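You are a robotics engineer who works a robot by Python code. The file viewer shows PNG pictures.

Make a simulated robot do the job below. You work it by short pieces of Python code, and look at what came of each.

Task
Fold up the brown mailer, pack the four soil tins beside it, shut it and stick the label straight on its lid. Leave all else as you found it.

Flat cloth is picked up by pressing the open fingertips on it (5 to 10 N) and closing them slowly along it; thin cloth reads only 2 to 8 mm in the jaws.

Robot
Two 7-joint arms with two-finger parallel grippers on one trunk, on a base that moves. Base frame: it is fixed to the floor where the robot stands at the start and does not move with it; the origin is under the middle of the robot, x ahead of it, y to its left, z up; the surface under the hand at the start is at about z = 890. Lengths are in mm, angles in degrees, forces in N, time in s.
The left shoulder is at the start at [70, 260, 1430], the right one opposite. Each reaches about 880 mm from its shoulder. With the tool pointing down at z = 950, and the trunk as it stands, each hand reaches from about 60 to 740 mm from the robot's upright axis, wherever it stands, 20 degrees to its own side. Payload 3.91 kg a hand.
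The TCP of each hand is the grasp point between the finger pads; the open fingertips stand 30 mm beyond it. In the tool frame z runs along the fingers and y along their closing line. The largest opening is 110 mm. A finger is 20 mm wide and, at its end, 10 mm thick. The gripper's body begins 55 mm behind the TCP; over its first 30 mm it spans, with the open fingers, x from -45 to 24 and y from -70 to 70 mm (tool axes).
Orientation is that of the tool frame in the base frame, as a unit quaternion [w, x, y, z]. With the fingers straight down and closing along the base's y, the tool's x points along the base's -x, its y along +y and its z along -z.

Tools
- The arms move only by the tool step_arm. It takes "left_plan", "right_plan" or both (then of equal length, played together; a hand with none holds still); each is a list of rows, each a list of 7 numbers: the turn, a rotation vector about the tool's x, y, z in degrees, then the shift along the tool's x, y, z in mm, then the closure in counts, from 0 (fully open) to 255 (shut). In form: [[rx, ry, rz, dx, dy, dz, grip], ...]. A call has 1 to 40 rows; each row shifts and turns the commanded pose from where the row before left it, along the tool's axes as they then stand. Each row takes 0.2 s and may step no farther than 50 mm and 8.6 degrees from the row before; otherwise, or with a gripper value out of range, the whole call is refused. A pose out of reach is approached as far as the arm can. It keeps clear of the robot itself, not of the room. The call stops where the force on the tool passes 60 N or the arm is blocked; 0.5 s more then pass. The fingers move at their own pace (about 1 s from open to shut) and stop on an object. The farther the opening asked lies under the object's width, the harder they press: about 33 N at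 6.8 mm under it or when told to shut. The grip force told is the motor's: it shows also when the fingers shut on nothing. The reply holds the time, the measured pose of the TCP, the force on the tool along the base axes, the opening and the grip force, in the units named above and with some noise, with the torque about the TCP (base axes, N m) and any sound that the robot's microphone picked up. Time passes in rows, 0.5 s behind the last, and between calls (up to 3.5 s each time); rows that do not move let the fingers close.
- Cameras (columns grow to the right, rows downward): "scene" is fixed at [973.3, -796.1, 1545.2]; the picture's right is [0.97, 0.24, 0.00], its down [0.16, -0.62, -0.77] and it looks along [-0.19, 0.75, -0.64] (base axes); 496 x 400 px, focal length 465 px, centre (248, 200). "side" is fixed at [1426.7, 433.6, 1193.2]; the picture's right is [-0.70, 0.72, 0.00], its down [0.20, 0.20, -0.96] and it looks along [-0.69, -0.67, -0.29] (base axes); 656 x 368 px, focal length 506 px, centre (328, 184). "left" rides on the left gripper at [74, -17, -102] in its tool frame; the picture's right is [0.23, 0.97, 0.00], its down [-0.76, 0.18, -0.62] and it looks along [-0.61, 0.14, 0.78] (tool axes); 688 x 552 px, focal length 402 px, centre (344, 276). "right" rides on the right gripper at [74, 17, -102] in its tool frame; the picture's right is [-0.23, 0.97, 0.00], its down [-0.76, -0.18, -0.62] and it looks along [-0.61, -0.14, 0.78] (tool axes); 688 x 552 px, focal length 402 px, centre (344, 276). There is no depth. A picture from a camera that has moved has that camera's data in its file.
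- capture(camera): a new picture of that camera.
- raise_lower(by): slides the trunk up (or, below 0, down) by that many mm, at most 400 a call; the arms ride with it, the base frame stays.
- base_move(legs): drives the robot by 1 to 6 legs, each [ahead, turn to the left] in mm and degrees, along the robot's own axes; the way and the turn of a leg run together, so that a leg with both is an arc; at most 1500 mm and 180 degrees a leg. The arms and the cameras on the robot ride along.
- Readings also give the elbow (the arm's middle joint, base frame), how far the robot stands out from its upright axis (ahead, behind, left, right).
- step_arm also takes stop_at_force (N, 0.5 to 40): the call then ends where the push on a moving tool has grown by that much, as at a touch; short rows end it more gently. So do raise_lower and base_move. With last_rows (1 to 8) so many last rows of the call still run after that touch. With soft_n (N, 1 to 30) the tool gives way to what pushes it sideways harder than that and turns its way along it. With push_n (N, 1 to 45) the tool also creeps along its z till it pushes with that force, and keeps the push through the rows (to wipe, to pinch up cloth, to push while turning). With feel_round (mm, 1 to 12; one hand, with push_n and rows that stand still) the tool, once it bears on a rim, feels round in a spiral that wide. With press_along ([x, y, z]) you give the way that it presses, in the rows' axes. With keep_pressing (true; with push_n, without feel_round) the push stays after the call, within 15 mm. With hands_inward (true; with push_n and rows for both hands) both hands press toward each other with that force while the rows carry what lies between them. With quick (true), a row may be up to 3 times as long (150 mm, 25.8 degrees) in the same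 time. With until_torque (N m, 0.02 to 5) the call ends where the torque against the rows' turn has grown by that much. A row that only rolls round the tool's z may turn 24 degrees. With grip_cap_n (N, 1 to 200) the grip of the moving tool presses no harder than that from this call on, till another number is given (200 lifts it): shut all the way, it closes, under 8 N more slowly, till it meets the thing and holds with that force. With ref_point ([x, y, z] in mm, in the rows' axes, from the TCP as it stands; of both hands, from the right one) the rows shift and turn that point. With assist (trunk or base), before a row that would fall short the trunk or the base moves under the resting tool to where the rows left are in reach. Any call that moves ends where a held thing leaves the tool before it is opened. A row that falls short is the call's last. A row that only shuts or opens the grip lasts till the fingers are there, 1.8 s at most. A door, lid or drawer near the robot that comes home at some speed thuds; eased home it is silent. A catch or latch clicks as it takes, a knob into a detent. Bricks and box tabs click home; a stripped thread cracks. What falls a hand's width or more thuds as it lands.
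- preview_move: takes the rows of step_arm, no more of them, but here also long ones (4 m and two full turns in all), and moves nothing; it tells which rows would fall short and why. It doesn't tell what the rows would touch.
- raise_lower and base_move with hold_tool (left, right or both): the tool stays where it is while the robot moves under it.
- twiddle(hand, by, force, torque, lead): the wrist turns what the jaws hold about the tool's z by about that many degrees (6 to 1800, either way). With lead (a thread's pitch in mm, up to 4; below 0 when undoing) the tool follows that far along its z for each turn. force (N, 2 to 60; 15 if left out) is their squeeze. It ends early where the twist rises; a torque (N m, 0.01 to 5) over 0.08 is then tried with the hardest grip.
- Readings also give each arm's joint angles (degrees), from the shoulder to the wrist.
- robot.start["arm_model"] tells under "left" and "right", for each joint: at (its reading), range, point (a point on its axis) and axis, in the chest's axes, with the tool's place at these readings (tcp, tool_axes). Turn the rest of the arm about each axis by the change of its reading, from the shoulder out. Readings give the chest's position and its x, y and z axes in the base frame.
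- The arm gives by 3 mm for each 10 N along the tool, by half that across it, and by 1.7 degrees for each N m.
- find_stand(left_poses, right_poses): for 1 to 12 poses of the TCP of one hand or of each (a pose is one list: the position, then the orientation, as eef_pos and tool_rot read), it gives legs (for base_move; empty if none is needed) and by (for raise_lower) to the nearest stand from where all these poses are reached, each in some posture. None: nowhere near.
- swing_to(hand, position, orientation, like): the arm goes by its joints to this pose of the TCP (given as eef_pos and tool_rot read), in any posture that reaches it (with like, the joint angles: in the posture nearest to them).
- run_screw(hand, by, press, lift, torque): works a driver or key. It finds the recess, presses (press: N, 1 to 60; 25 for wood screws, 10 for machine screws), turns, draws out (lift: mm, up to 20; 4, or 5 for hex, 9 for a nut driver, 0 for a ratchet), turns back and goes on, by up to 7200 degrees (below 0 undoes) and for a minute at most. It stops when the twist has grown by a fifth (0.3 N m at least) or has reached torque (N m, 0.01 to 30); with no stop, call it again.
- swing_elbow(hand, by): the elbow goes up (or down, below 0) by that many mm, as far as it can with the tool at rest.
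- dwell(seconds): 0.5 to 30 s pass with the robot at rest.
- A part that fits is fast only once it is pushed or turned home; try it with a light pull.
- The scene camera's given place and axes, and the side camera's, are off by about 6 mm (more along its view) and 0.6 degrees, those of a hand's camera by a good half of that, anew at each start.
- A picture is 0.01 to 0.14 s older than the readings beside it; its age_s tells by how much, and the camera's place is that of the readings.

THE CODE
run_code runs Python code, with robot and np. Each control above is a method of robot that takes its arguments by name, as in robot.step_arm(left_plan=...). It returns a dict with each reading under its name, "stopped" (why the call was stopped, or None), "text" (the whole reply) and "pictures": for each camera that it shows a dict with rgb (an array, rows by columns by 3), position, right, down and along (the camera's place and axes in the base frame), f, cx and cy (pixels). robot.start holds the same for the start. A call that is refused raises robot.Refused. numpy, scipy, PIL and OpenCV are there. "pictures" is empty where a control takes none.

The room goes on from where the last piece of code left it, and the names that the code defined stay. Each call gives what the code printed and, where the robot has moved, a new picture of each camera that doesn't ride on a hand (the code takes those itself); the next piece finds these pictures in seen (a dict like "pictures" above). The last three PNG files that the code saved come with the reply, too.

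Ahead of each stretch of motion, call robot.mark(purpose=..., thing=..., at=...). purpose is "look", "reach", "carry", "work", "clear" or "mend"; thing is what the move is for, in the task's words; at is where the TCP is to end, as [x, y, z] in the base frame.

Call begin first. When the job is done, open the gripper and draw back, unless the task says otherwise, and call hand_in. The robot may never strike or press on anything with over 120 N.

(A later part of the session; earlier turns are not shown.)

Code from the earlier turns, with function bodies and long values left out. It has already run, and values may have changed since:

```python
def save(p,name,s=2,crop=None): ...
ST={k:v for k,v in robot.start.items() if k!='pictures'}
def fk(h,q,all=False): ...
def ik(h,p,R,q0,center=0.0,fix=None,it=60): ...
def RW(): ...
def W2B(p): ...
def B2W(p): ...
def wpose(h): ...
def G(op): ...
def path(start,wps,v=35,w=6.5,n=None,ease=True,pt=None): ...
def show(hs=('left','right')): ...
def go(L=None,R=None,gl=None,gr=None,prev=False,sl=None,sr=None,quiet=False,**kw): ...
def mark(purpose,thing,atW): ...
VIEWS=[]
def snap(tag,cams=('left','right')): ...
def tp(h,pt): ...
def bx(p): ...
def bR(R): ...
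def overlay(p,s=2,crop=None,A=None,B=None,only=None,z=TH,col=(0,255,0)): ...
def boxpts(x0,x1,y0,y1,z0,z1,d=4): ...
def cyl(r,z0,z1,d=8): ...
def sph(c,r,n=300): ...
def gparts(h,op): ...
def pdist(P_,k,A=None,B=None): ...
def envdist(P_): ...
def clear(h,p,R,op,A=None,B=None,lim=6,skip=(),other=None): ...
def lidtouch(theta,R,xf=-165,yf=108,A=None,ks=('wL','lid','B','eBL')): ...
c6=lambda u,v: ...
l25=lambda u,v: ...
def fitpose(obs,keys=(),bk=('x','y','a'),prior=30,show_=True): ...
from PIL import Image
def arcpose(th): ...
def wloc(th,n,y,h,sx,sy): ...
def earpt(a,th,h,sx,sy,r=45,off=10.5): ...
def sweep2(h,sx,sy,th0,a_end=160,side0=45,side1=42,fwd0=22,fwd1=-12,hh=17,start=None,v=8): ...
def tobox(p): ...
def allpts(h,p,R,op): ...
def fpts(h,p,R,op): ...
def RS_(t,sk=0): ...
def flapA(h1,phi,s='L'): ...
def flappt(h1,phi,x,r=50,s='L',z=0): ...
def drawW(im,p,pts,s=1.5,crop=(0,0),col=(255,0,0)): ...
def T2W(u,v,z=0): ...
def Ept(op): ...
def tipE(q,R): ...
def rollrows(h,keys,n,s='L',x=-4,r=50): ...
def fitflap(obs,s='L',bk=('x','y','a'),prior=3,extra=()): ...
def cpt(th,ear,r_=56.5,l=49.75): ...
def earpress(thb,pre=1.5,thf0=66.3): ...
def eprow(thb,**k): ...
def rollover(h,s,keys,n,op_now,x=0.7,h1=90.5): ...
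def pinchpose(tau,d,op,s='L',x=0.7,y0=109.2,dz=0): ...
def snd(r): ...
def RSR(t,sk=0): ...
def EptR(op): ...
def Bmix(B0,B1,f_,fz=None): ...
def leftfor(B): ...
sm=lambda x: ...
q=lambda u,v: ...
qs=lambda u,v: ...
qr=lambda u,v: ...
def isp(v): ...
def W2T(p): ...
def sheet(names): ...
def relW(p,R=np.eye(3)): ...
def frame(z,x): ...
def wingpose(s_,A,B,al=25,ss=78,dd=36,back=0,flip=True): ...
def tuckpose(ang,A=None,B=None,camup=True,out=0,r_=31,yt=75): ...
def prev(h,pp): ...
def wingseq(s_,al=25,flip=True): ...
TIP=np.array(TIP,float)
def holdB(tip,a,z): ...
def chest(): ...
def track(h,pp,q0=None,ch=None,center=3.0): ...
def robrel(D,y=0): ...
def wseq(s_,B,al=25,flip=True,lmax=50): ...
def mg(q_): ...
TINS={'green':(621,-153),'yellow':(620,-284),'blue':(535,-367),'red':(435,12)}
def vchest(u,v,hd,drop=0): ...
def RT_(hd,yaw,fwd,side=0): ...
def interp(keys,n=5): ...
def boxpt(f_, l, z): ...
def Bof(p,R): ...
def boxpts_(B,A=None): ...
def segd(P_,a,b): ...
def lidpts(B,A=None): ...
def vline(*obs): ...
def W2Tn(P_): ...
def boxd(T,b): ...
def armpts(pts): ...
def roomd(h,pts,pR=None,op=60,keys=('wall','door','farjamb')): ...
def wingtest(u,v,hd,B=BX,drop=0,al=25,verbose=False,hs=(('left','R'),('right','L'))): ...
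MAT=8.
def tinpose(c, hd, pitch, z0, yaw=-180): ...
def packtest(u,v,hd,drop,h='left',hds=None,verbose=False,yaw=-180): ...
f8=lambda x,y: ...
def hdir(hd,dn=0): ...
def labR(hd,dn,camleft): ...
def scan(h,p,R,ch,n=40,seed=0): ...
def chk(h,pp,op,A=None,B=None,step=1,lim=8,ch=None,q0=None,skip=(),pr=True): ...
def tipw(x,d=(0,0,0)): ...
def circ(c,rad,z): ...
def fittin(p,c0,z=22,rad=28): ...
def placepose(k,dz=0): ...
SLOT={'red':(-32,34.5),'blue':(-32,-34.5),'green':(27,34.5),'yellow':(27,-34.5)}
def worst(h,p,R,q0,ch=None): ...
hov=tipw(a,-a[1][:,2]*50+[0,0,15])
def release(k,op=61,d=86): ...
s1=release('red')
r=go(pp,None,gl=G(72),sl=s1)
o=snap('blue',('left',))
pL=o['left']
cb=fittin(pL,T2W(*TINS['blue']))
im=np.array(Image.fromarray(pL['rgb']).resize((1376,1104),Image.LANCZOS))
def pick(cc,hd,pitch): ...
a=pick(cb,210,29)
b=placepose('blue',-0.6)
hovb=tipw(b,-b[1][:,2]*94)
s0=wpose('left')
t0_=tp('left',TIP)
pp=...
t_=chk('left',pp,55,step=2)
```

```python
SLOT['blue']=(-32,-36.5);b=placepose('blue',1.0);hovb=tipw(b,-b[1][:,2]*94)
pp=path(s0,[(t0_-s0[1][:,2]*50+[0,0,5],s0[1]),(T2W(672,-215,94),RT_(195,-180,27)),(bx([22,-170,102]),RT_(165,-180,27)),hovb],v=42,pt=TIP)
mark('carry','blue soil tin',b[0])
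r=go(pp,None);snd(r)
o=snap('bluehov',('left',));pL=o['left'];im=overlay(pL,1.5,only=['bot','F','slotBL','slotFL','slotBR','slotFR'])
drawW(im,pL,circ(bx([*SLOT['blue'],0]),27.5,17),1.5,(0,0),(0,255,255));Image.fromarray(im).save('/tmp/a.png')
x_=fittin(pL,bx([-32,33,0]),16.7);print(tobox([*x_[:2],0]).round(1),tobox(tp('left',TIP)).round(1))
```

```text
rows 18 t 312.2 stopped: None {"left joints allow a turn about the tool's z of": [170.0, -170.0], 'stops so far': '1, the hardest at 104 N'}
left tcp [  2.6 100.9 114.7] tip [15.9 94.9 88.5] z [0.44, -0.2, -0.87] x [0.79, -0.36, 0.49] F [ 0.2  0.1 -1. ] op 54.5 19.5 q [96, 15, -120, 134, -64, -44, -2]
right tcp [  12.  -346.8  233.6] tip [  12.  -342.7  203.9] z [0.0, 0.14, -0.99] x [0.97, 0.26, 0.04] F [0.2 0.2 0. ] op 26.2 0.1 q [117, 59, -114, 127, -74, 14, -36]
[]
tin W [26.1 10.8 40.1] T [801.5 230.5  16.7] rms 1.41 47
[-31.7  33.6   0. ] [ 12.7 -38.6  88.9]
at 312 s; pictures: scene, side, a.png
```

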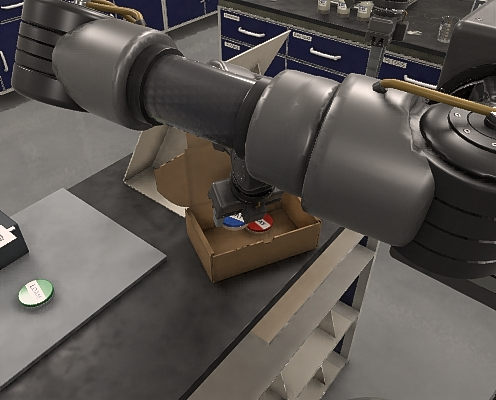

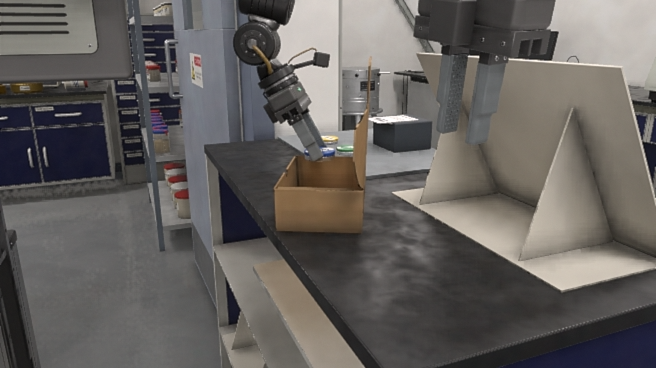

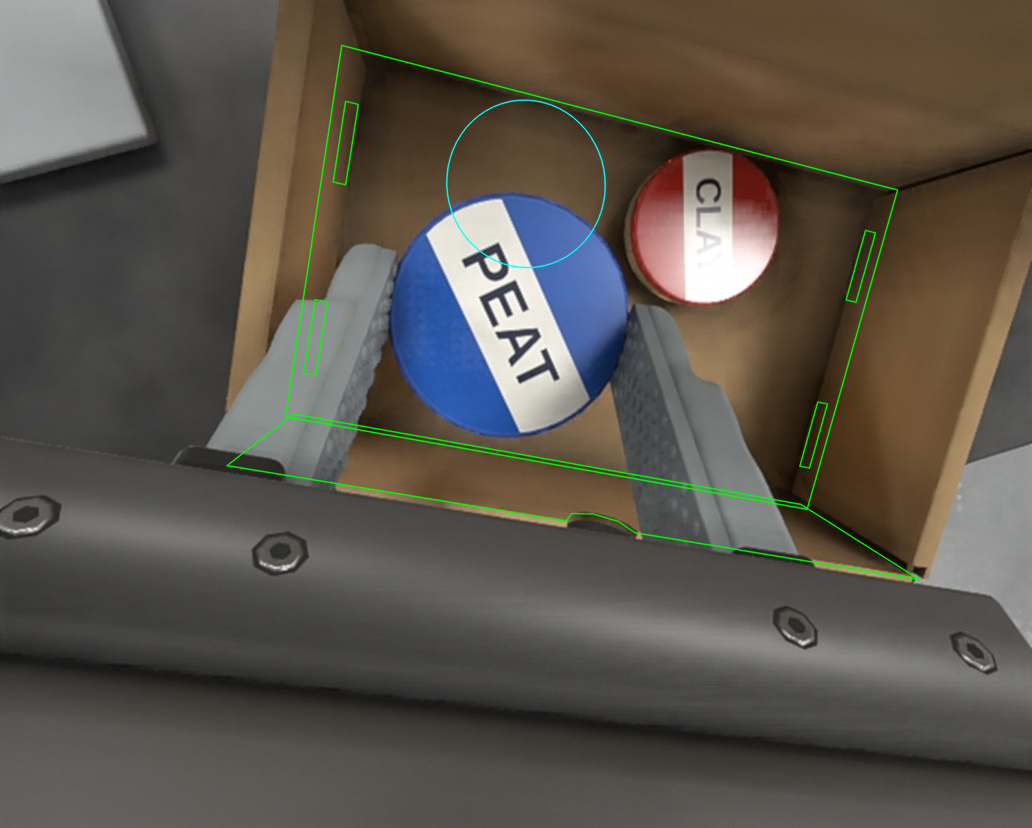

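```python
def setdown(b):
    pp=path(wpose('left'),[tipw(b,[0,0,3])],n=14,pt=TIP,ease=False);pp+=[(b[0]+[0,0,z],b[1]) for z in (1,-1,-3,-5,-7)]
    r=go(pp,None,stop_at_force=3.5,quiet=True);snd(r);show(('left',));print(tobox(tp('left',TIP)).round(1));return r
r=setdown(b)
o=snap('blueset',('left',));Image.fromarray(overlay(o['left'],1.5,only=['bot'])).save('/tmp/a.png')
```

```text
rows 19 t 317.3 stopped: stopped in row 19 (left hand): the force on the tool changed by as much as was asked; the commanded pose now lies on the row's line, as far along as the tool got {"left joints allow a turn about the tool's z of": [150.0, -210.0], 'stops so far': '1, the hardest at 104 N', 'stopped in row 19 (left hand)': "the force on the tool changed by as much as was asked; the commanded pose now lies on the row's line, as far along as the tool got"}
[]
left tcp [44.2 76.6 35.2] tip [57.6 70.5  9. ] z [0.45, -0.2, -0.87] x [0.79, -0.36, 0.49] F [-0.   0.8 -0.5] op 54.5 20.0 q [84, 16, -120, 116, -50, -46, -26]
[-35.4 -33.7   9.5]
at 317 s; pictures: scene, side, a.png
```

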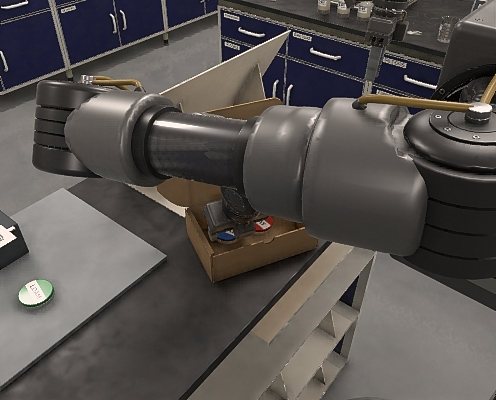

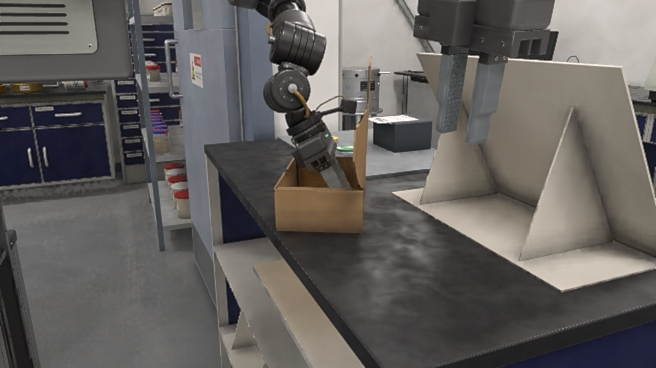

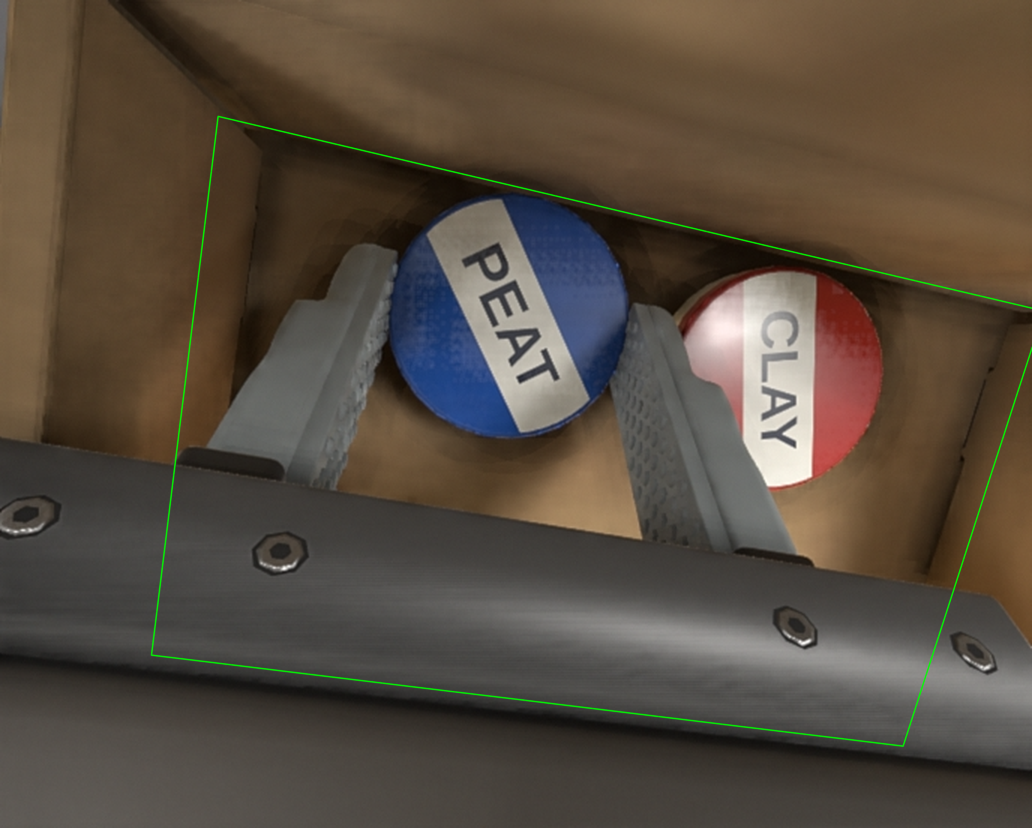

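```python
s1=release('blue',60)
a=tinpose(T2W(*TINS['yellow']),205,14,MAT);hov=(tipw(a,-a[1][:,2]*52+[0,0,10])[0],RT_(205,-180,20))
mark('reach','yellow soil tin',a[0])
pp=path(s1,[(bx([20,-150,98]),RT_(165,-180,26)),(T2W(672,-170,92),RT_(192,-180,22)),hov],v=42,pt=TIP)
chk('left',pp,72,step=3)
r=go(pp,None,gl=G(72),sl=s1);snd(r);print(W2T(B2W(ST['left_elbow'])).round(0))
o=snap('yellow',('left',));pL=o['left'];cy_=fittin(pL,T2W(*TINS['yellow']))
im=np.array(Image.fromarray(pL['rgb']).resize((1376,1104),Image.LANCZOS))
drawW(im,pL,circ(cy_,cy_[2],22),2,(0,0),(0,255,0));Image.fromarray(im).save('/tmp/b.png')
```

```text
rows 5 t 318.9 stopped: None {"left joints allow a turn about the tool's z of": [170.0, -170.0], 'stops so far': '1, the hardest at 104 N'}
[]
0 [797. 132.  88.] q [94, 18, -117, 133, -66, -43, -4] e 0.0 arm-box 110 arm-room 186 hand-room 294 []
3 [764.  44.  98.] q [94, 34, -113, 131, -66, -36, -12] e 0.0 arm-box 118 arm-room 158 hand-room 219 []
6 [718. -63.  96.] q [91, 50, -106, 121, -67, -30, -24] e 0.0 arm-box 143 arm-room 104 hand-room 154 []
9 [ 672. -170.   92.] q [88, 57, -101, 104, -66, -23, -33] e 0.0 arm-box 203 arm-room 103 hand-room 100 []
12 [ 638. -257.   78.] q [84, 57, -96, 85, -65, -18, -42] e 0.0 arm-box 268 arm-room 89 hand-room 58 []
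rows 14 t 322.1 stopped: None {"left joints allow a turn about the tool's z of": [140.0, -220.0], 'stops so far': '1, the hardest at 104 N'}
left tcp [167.5 521.8  97. ] tip [176.6 526.6  68.8] z [0.3, 0.16, -0.94] x [0.83, 0.43, 0.34] F [-0.1  0.8  0.4] op 72.5 0.1 q [96, 53, -121, 81, -53, -9, -36]
right tcp [  12.2 -346.2  233.7] tip [  12.3 -342.1  204. ] z [0.0, 0.14, -0.99] x [0.97, 0.26, 0.04] F [-0.3 -0.4  0.1] op 26.2 0.1 q [117, 59, -114, 127, -74, 14, -36]
[]
[ 919. -308.  449.]
tin W [182.  533.3  27.6] T [ 621.6 -284.2   22. ] rms 0.08 46
at 322 s; pictures: scene, side, b.png
```

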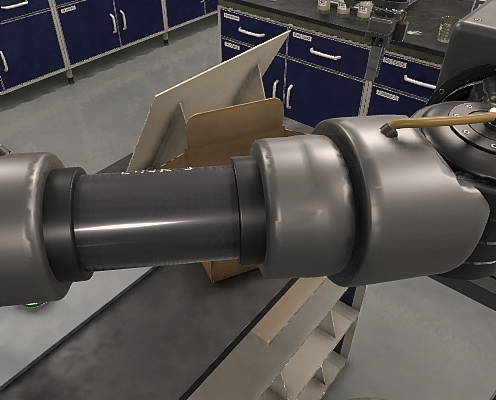

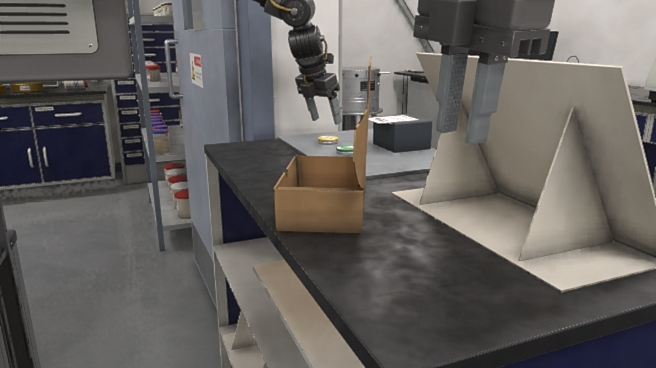

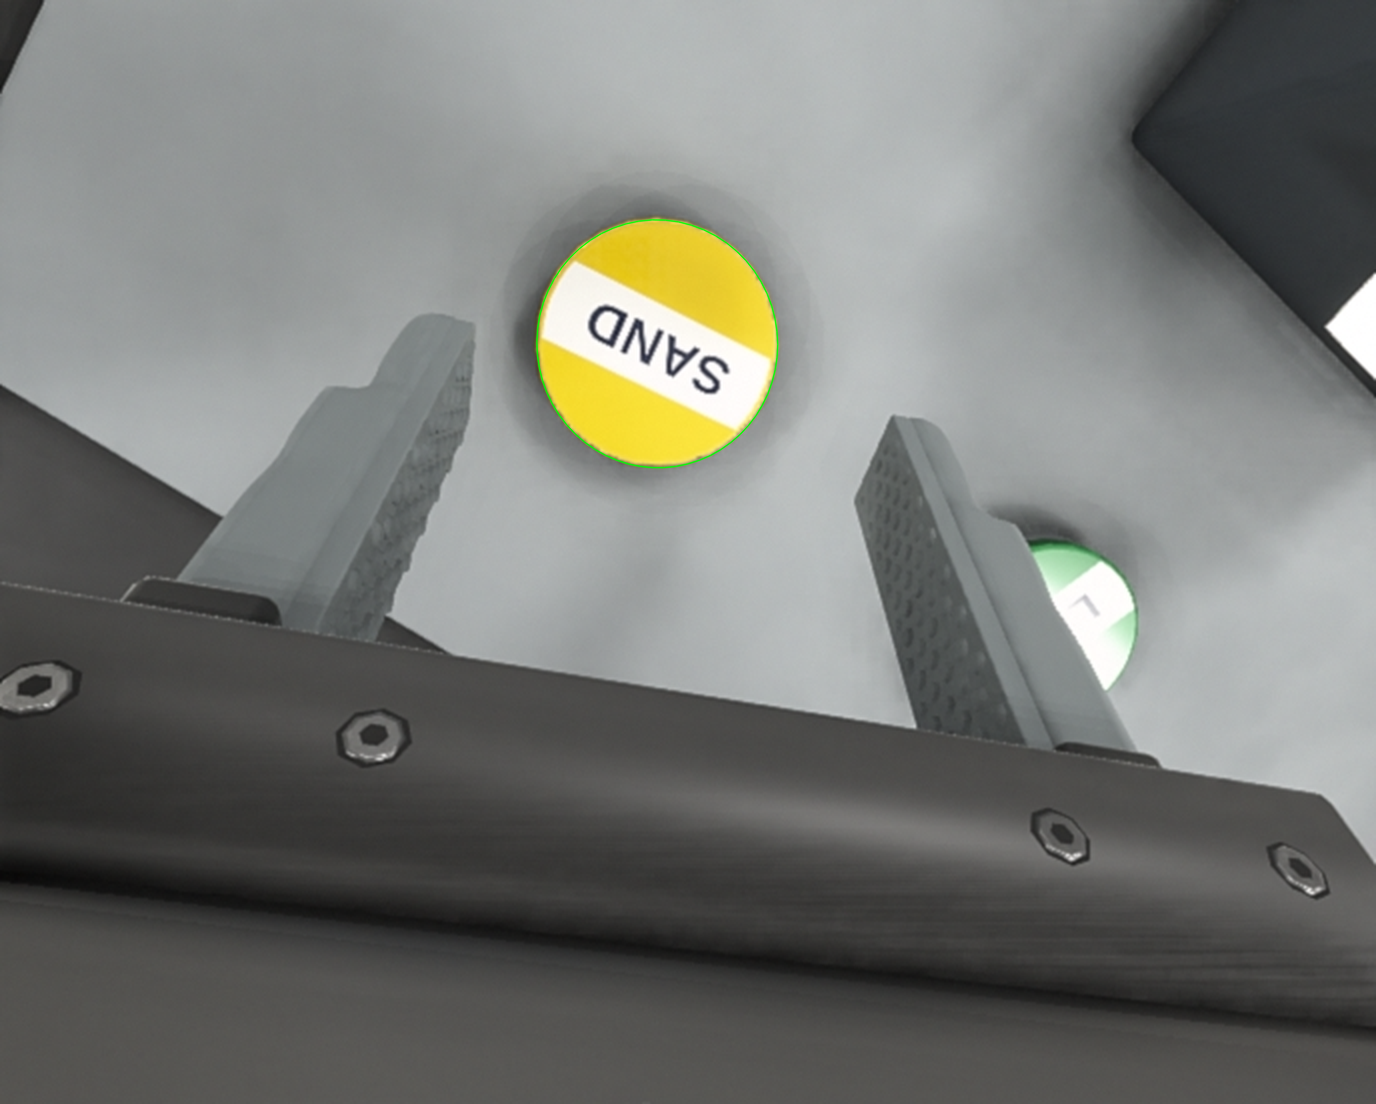

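```python
SLOT.update(yellow=(26,35.5),green=(26,-35.5))
a=tinpose(cy_,205,14,MAT);b=placepose('yellow',0.5);hovb=tipw(b,-b[1][:,2]*86+bR(np.eye(3))@[-14,0,0])
ta=tipw(a)[0]
pp=path(a,[(ta-a[1][:,2]*45+[0,0,0],a[1]),(T2W(700,-150,92),RT_(188,-180,14)),(bx([32,-160,98]),RT_(163,-180,14)),hovb],v=42,pt=TIP)
t_=chk('left',pp,55,step=2)
pp2=path(pp[-1],[tipw(b)],n=4,pt=TIP,ease=False);t2=chk('left',pp2,60,q0=t_[-1][0],lim=12)
prev('left',[a]+pp+pp2)
```

```text
0 [ 625. -283.   39.] q [84, 51, -104, 67, -61, -6, -47] e 0.0 arm-box 290 arm-room 86 hand-room 50 []
2 [ 643. -264.   70.] q [85, 55, -99, 78, -67, -10, -46] e 0.0 arm-box 283 arm-room 85 hand-room 67 []
4 [ 679. -196.   87.] q [90, 56, -103, 96, -69, -13, -37] e 0.0 arm-box 229 arm-room 99 hand-room 107 []
6 [ 713. -119.   94.] q [93, 53, -107, 110, -69, -15, -30] e 0.0 arm-box 174 arm-room 101 hand-room 148 []
8 [742. -42.  97.] q [95, 45, -110, 119, -69, -17, -24] e 0.0 arm-box 132 arm-room 114 hand-room 176 []
10 [772.  34.  98.] q [96, 34, -112, 125, -68, -19, -18] e 0.0 arm-box 104 arm-room 157 hand-room 225 []
12 [804. 102.  97.] q [98, 22, -114, 129, -67, -21, -7] e 0.0 arm-box 91 arm-room 162 hand-room 286 []
14 [834. 159.  94.] q [99, 10, -115, 129, -66, -22, 2] e 0.0 arm-box 92 arm-room 180 hand-room 343 []
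16 [859. 203.  91.] q [99, 1, -115, 128, -66, -22, 8] e 0.0 arm-box 93 arm-room 184 hand-room 387 []
0 [857. 204.  70.] q [96, 1, -117, 126, -66, -24, 6] e 0.0 arm-box 91 arm-room 173 hand-room 382 []
1 [856. 205.  49.] q [92, 1, -117, 124, -67, -27, 3] e 0.0 arm-box 89 arm-room 163 hand-room 378 []
2 [854. 206.  28.] q [88, 2, -117, 121, -67, -29, 0] e 0.0 arm-box 71 arm-room 156 hand-room 375 []
3 [853. 206.   7.] q [84, 3, -117, 118, -67, -31, -3] e 0.0 arm-box 50 arm-room 151 hand-room 373 [('f+', 'bot', 2.5), ('f-', 'bot', 2.5)]
left 22 every row is in reach
at 322 s; pictures: scene, side
```

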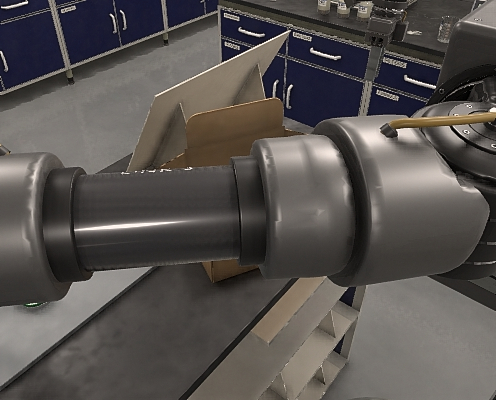

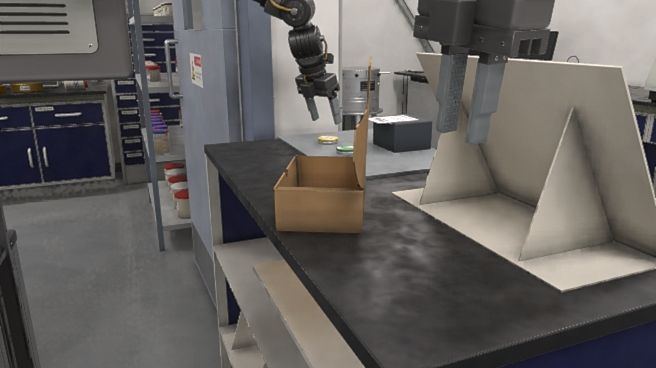

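```python
a=pick(cy_,205,14)
s0=wpose('left');t0_=tp('left',TIP)
pp=path(s0,[(t0_-s0[1][:,2]*45,s0[1]),(T2W(700,-150,94),RT_(188,-180,14)),(bx([32,-160,101]),RT_(163,-180,14)),hovb],v=42,pt=TIP)
mark('carry','yellow soil tin',b[0])
r=go(pp,None);snd(r)
o=snap('yelhov',('left',));pL=o['left'];im=overlay(pL,1.5,only=['bot','F','slotBL','slotFL','slotBR','slotFR'])
for k in SLOT: drawW(im,pL,circ(bx([*SLOT[k],0]),27.5,17),1.5,(0,0),(0,255,255))
Image.fromarray(im).save('/tmp/a.png');print(tobox(tp('left',TIP)).round(1))
```

```text
rows 6 t 324.3 stopped: None {"left joints allow a turn about the tool's z of": [140.0, -240.0], 'stops so far': '1, the hardest at 104 N'}
left tcp [176.4 531.7  43.6] tip [182.6 535.1  14.5] z [0.21, 0.11, -0.97] x [0.86, 0.45, 0.24] F [-0.4 -0.   0. ] op 54.1 17.3 q [88, 47, -122, 66, -50, 1, -41]
right tcp [  11.9 -346.4  233.8] tip [  11.9 -342.3  204.1] z [0.0, 0.14, -0.99] x [0.97, 0.26, 0.04] F [-0.1 -0.5  0.6] op 26.2 0.0 q [117, 59, -114, 127, -74, 14, -36]
[]
rows 17 t 328.4 stopped: None {"left joints allow a turn about the tool's z of": [180.0, -160.0], 'stops so far': '1, the hardest at 104 N'}
left tcp [-41.3  38.9 118. ] tip [-34.7  35.9  88.9] z [0.22, -0.1, -0.97] x [0.88, -0.4, 0.24] F [-0.3  0.8 -0.3] op 54.1 17.3 q [97, 1, -114, 128, -69, -22, 8]
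right tcp [  12.1 -346.1  233.8] tip [  12.1 -342.   204.1] z [0.0, 0.14, -0.99] x [0.97, 0.26, 0.04] F [-0.4 -0.1 -0.4] op 26.2 0.1 q [117, 59, -114, 127, -74, 13, -36]
[]
[34.1 36.  89.4]
at 328 s; pictures: scene, side, a.png
```

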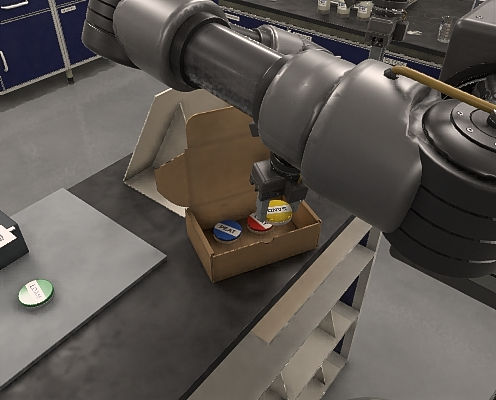

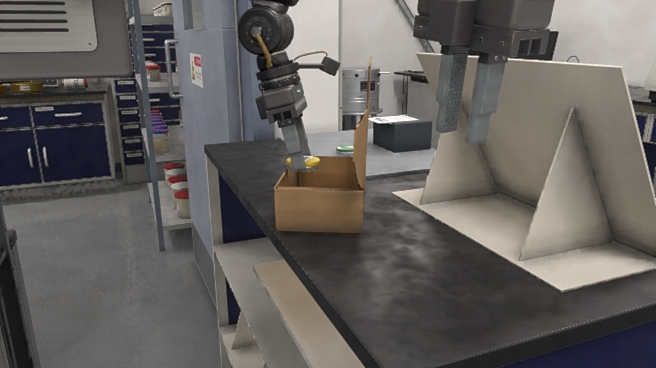

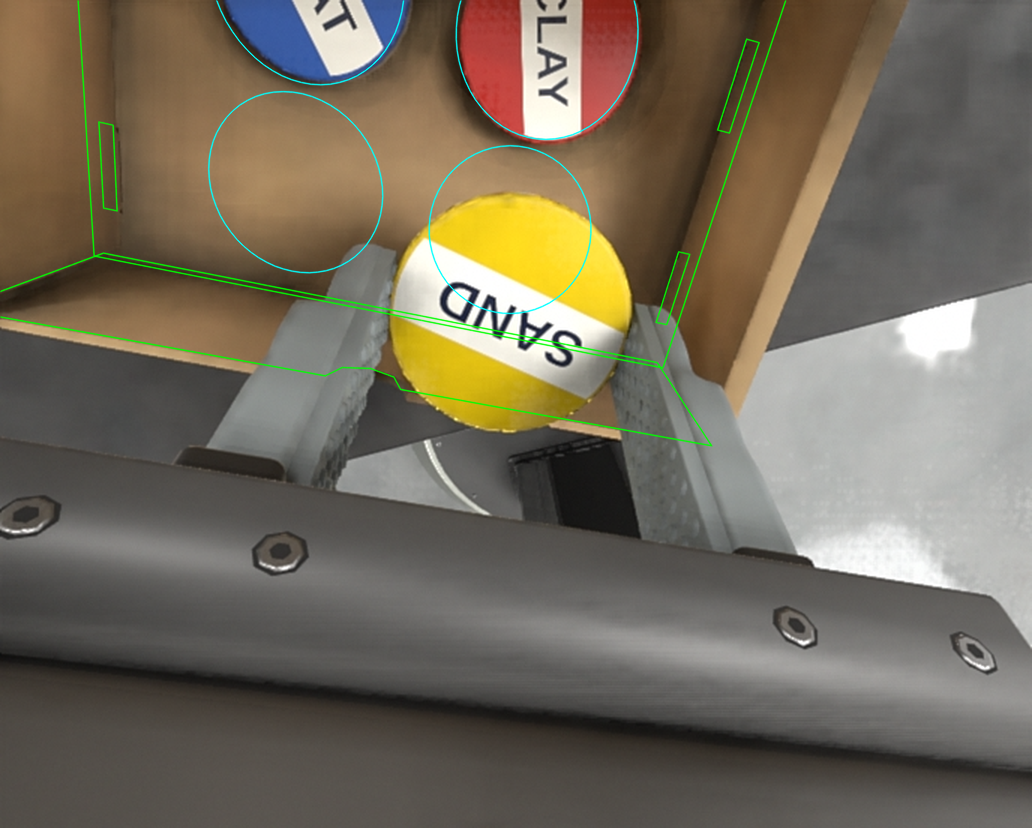

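```python
SLOT.update(yellow=(27.5,35.5),green=(27.5,-35.5));b=placepose('yellow',1.5)
r=setdown(b)
o=snap('yelset',('left',));Image.fromarray(overlay(o['left'],1.5,only=['bot'])).save('/tmp/a.png')
```

```text
rows 19 t 333.0 stopped: stopped in row 19 (left hand): the force on the tool changed by as much as was asked; the commanded pose now lies on the row's line, as far along as the tool got {"left joints allow a turn about the tool's z of": [170.0, -170.0], 'stops so far': '1, the hardest at 104 N', 'stopped in row 19 (left hand)': "the force on the tool changed by as much as was asked; the commanded pose now lies on the row's line, as far along as the tool got"}
[]
left tcp [-32.4  33.8  36.8] tip [-25.8  30.8   7.7] z [0.22, -0.1, -0.97] x [0.88, -0.41, 0.24] F [ 0.1  0.9 -1.1] op 54.1 16.9 q [87, 1, -120, 118, -64, -31, -2]
[23.9 37.   8.2]
at 333 s; pictures: scene, side, a.png
```

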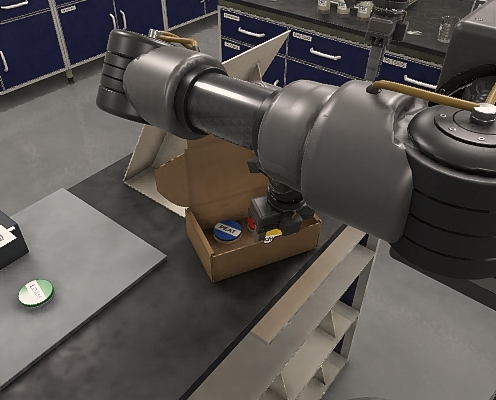

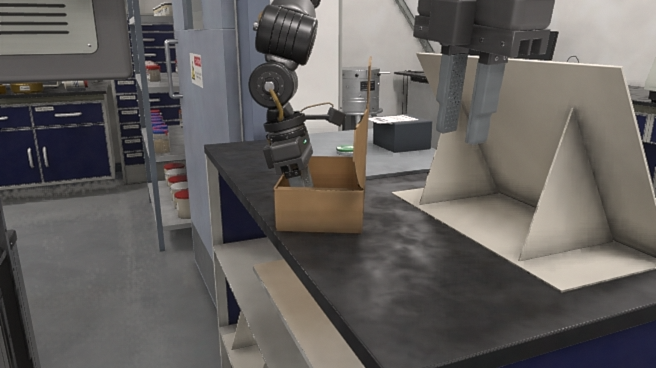

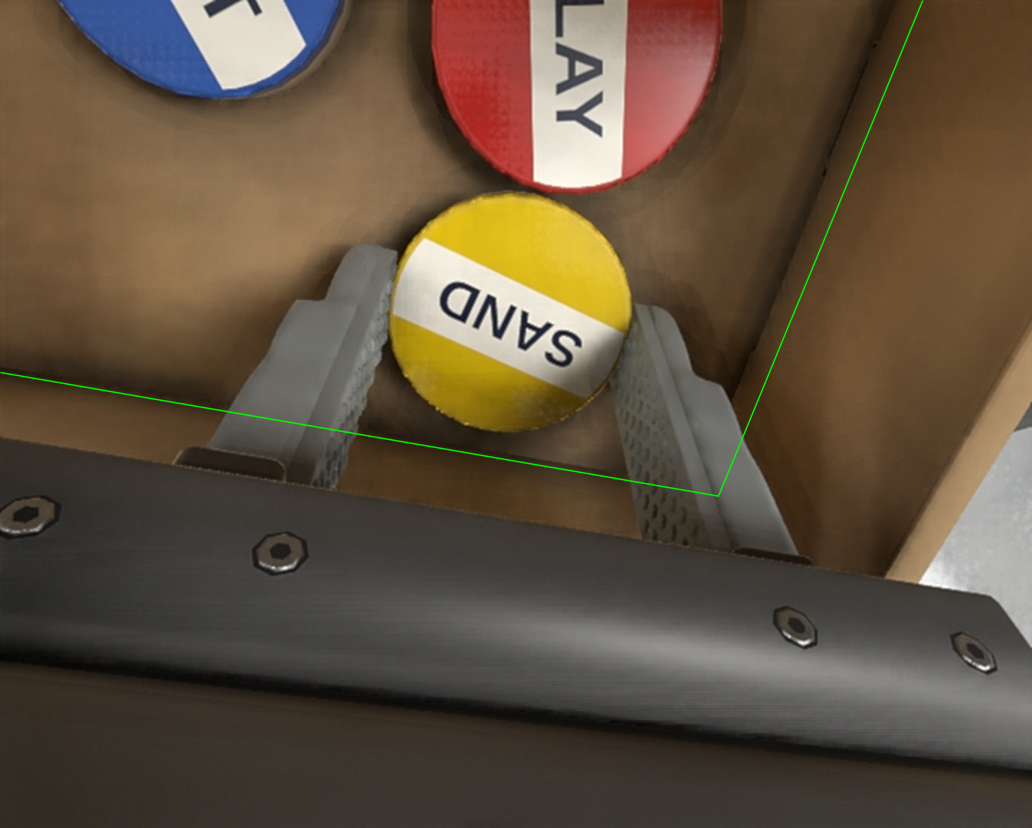

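```python
s1=release('yellow',61,d=84)
a=tinpose(T2W(*TINS['green']),193,14,MAT);hov=(tipw(a,-a[1][:,2]*52+[0,0,10])[0],RT_(195,-180,18))
mark('reach','green soil tin',a[0])
pp=path(s1,[(bx([36,-150,97]),RT_(165,-180,15)),(T2W(700,-85,90),RT_(184,-180,17)),hov],v=42,pt=TIP)
chk('left',pp,72,step=2)
r=go(pp,None,gl=G(72),sl=s1);snd(r);print(W2T(B2W(ST['left_elbow'])).round(0))
o=snap('green',('left',));pL=o['left'];cg=fittin(pL,T2W(*TINS['green']))
im=np.array(Image.fromarray(pL['rgb']).resize((1376,1104),Image.LANCZOS))
drawW(im,pL,circ(cg,cg[2],22),2,(0,0),(0,255,0));Image.fromarray(im).save('/tmp/b.png')
pb=[v for v in VIEWS if v['tag']=='blue'][0];save(pb,'/tmp/a.png',6,(560,290,688,440))
```

```text
rows 5 t 334.7 stopped: None {"left joints allow a turn about the tool's z of": [180.0, -160.0], 'stops so far': '1, the hardest at 104 N'}
[]
0 [857. 174.  92.] q [99, 5, -116, 131, -66, -23, 8] e 0.0 arm-box 106 arm-room 190 hand-room 363 []
2 [829. 122.  95.] q [99, 16, -117, 132, -66, -23, 1] e 0.0 arm-box 105 arm-room 182 hand-room 311 []
4 [792.  60.  97.] q [98, 29, -115, 129, -67, -22, -9] e 0.0 arm-box 103 arm-room 170 hand-room 250 []
6 [753.  -6.  96.] q [96, 40, -112, 123, -68, -21, -17] e 0.0 arm-box 119 arm-room 133 hand-room 191 []
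8 [712. -70.  92.] q [94, 46, -109, 113, -68, -20, -23] e 0.0 arm-box 134 arm-room 110 hand-room 149 []
10 [ 669. -118.   83.] q [90, 48, -105, 101, -67, -18, -29] e 0.0 arm-box 155 arm-room 106 hand-room 100 []
12 [ 631. -150.   73.] q [87, 47, -102, 90, -66, -17, -33] e 0.0 arm-box 175 arm-room 108 hand-room 56 []
rows 13 t 337.8 stopped: None {"left joints allow a turn about the tool's z of": [150.0, -210.0], 'stops so far': '1, the hardest at 104 N'}
left tcp [165.6 401.2 101.9] tip [174.4 404.   73.3] z [0.29, 0.1, -0.95] x [0.91, 0.29, 0.31] F [-0.8 -0.   0.3] op 71.9 0.1 q [97, 46, -120, 93, -57, -12, -28]
right tcp [  12.3 -346.5  233.6] tip [  12.3 -342.4  203.9] z [0.0, 0.14, -0.99] x [0.97, 0.26, 0.04] F [-0.4  0.1  0.2] op 26.2 0.2 q [118, 59, -114, 127, -74, 14, -36]
[]
[ 881. -272.  453.]
tin W [188.  404.4  27.1] T [ 621.6 -155.2   22. ] rms 0.09 43
at 338 s; pictures: scene, side, b.png, a.png
```

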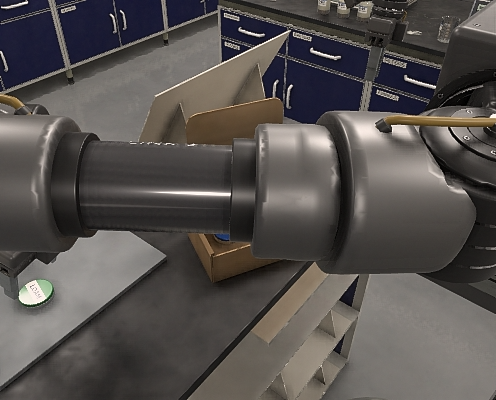

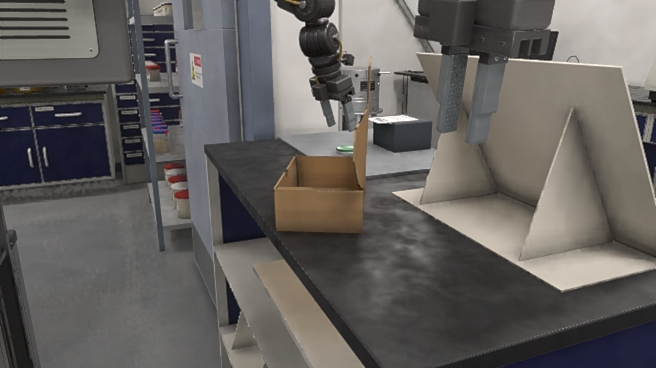

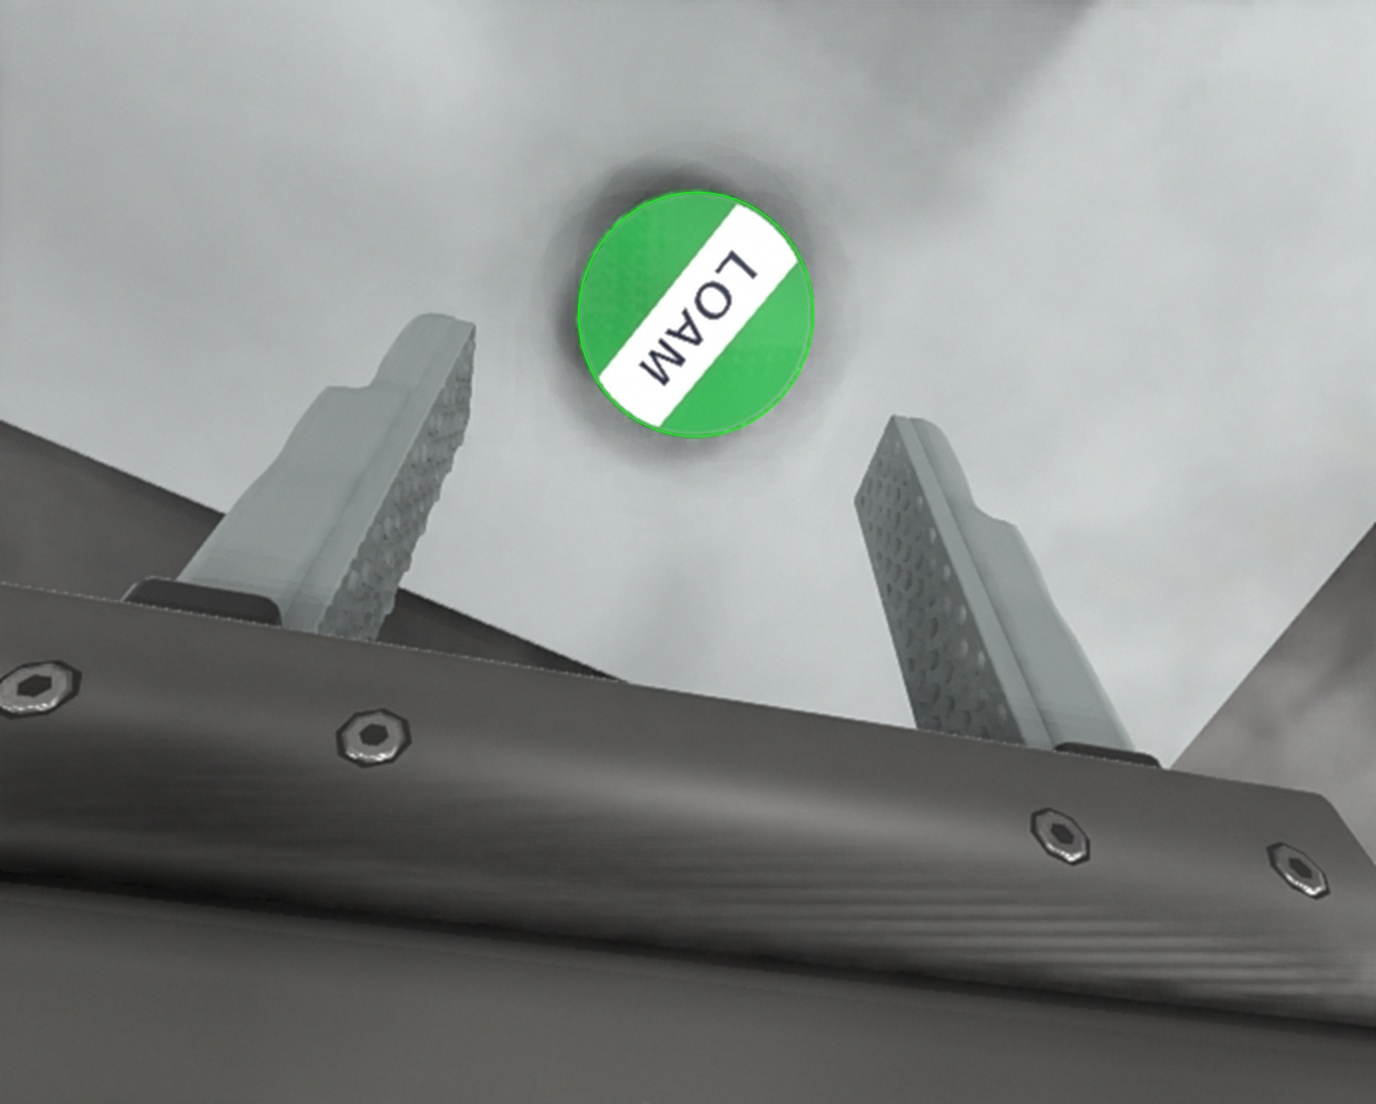

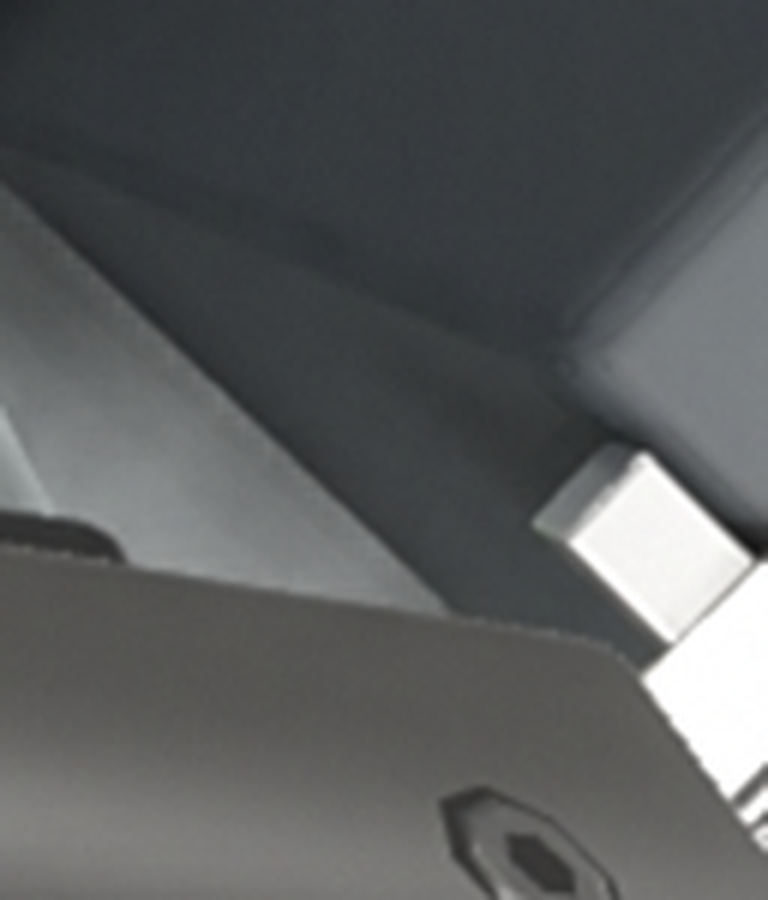

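```python
a=pick(cg,193,14)
SLOT['green']=(27.5,-36);b=placepose('green',1.5);hovb=tipw(b,-b[1][:,2]*86+bR(np.eye(3))@[-15,0,0])
s0=wpose('left');t0_=tp('left',TIP)
pp=path(s0,[(t0_-s0[1][:,2]*45,s0[1]),(T2W(715,-60,94),RT_(178,-180,14)),(bx([33,-140,101]),RT_(160,-180,14)),hovb],v=42,pt=TIP)
chk('left',pp,55,step=2)
mark('carry','green soil tin',b[0])
r=go(pp,None);snd(r)
o=snap('grhov',('left',));pL=o['left'];im=overlay(pL,1.5,only=['bot','F','slotBL','slotFL','slotBR','slotFR'])
for k in SLOT: drawW(im,pL,circ(bx([*SLOT[k],0]),27.5,17),1.5,(0,0),(0,255,255))
Image.fromarray(im).save('/tmp/a.png');print(tobox(tp('left',TIP)).round(1))
```

```text
rows 6 t 340.1 stopped: None {"left joints allow a turn about the tool's z of": [140.0, -230.0], 'stops so far': '1, the hardest at 104 N'}
left tcp [183.3 401.4  41.3] tip [190.4 403.4  12.2] z [0.24, 0.07, -0.97] x [0.93, 0.27, 0.25] F [-0.3  0.3  0.8] op 54.9 17.2 q [90, 40, -121, 79, -50, -6, -35]
right tcp [  11.8 -346.5  233.8] tip [  11.9 -342.4  204.1] z [0.0, 0.14, -0.99] x [0.97, 0.26, 0.04] F [-0.3  0.3  0.2] op 26.2 0.1 q [117, 59, -114, 127, -74, 14, -36]
[]
0 [ 624. -153.   39.] q [85, 44, -105, 81, -62, -12, -40] e 0.0 arm-box 174 arm-room 109 hand-room 52 []
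2 [ 651. -135.   74.] q [88, 48, -103, 92, -67, -13, -37] e 0.0 arm-box 168 arm-room 108 hand-room 82 []
4 [707. -71.  92.] q [93, 46, -108, 110, -68, -16, -27] e 0.0 arm-box 133 arm-room 111 hand-room 142 []
6 [751.  -4.  99.] q [96, 40, -111, 121, -68, -18, -22] e 0.0 arm-box 117 arm-room 133 hand-room 193 []
8 [789.  63. 101.] q [97, 30, -113, 128, -67, -20, -16] e 0.0 arm-box 98 arm-room 163 hand-room 253 []
10 [817. 118.  95.] q [98, 19, -114, 130, -66, -22, -8] e 0.0 arm-box 95 arm-room 170 hand-room 305 []
rows 12 t 343.0 stopped: None {"left joints allow a turn about the tool's z of": [160.0, -170.0], 'stops so far': '1, the hardest at 104 N'}
left tcp [ -8.9 103.2 120.8] tip [ -2.4 100.2  91.7] z [0.22, -0.1, -0.97] x [0.88, -0.4, 0.24] F [-0.2 -0.2 -0.6] op 54.9 17.0 q [98, 15, -114, 129, -67, -22, -5]
right tcp [  12.1 -347.5  234.1] tip [  12.1 -343.4  204.4] z [0.0, 0.14, -0.99] x [0.97, 0.26, 0.04] F [-0.4 -0.4 -0.8] op 26.2 0.0 q [117, 59, -114, 127, -74, 14, -36]
[]
[ 31.4 -35.9  92.2]
at 343 s; pictures: scene, side, a.png
```

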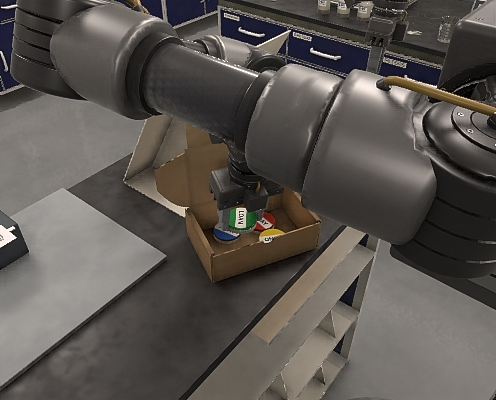

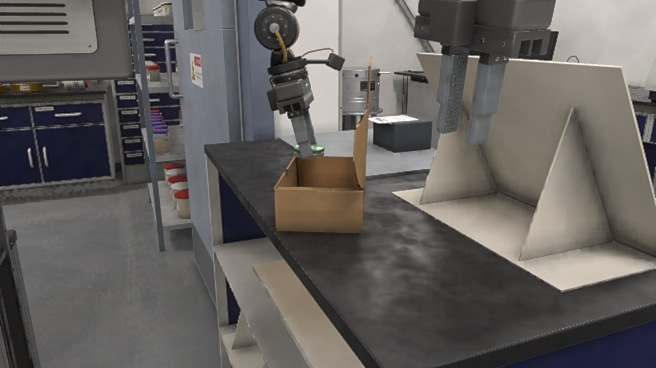

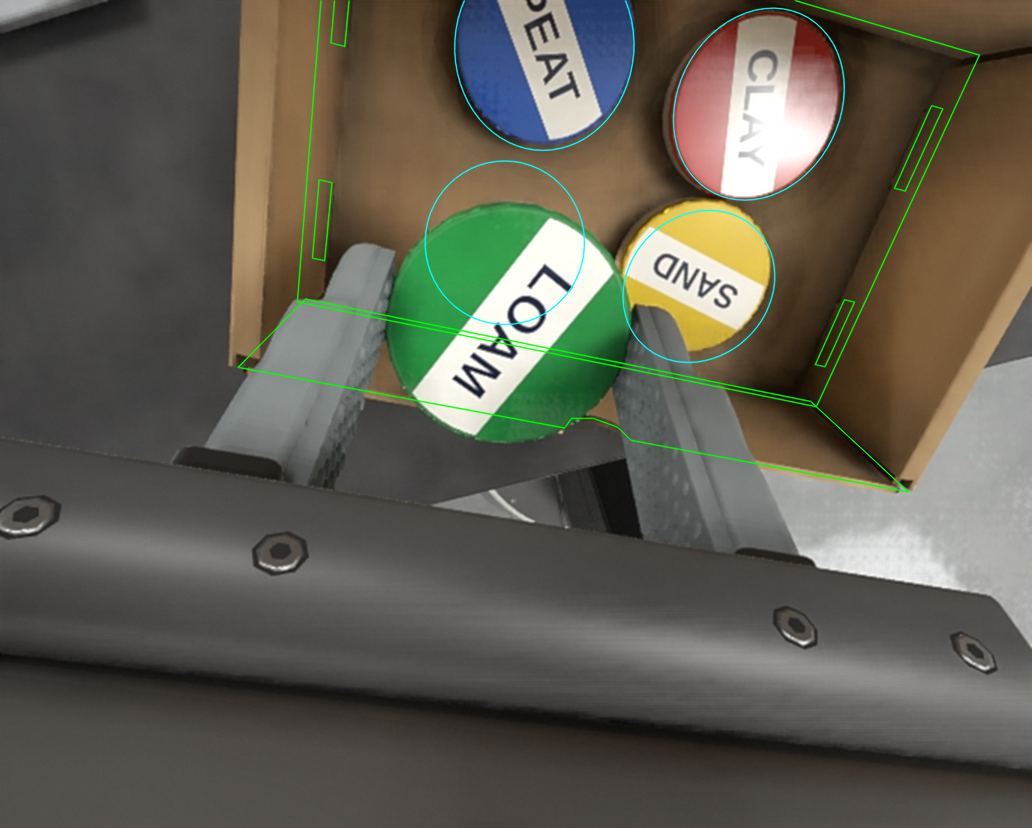

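```python
SLOT['green']=(25.5,-37);b=placepose('green',0)
r=setdown(b)
o=snap('grset',('left',));Image.fromarray(overlay(o['left'],1.5,only=['bot'])).save('/tmp/a.png')
```

```text
rows 19 t 347.5 stopped: stopped in row 18 (left hand): the force on the tool changed by as much as was asked; the commanded pose now lies on the row's line, as far along as the tool got {"left joints allow a turn about the tool's z of": [160.0, -190.0], 'stops so far': '1, the hardest at 104 N', 'stopped in row 18 (left hand)': "the force on the tool changed by as much as was asked; the commanded pose now lies on the row's line, as far along as the tool got"}
[]
left tcp [ -1.8 101.9  35.1] tip [ 4.8 98.7  6. ] z [0.22, -0.11, -0.97] x [0.88, -0.41, 0.25] F [-0.3  1.3  0.1] op 54.9 17.5 q [86, 15, -119, 119, -60, -31, -17]
[ 24.2 -37.5   6.5]
at 348 s; pictures: scene, side, a.png
```

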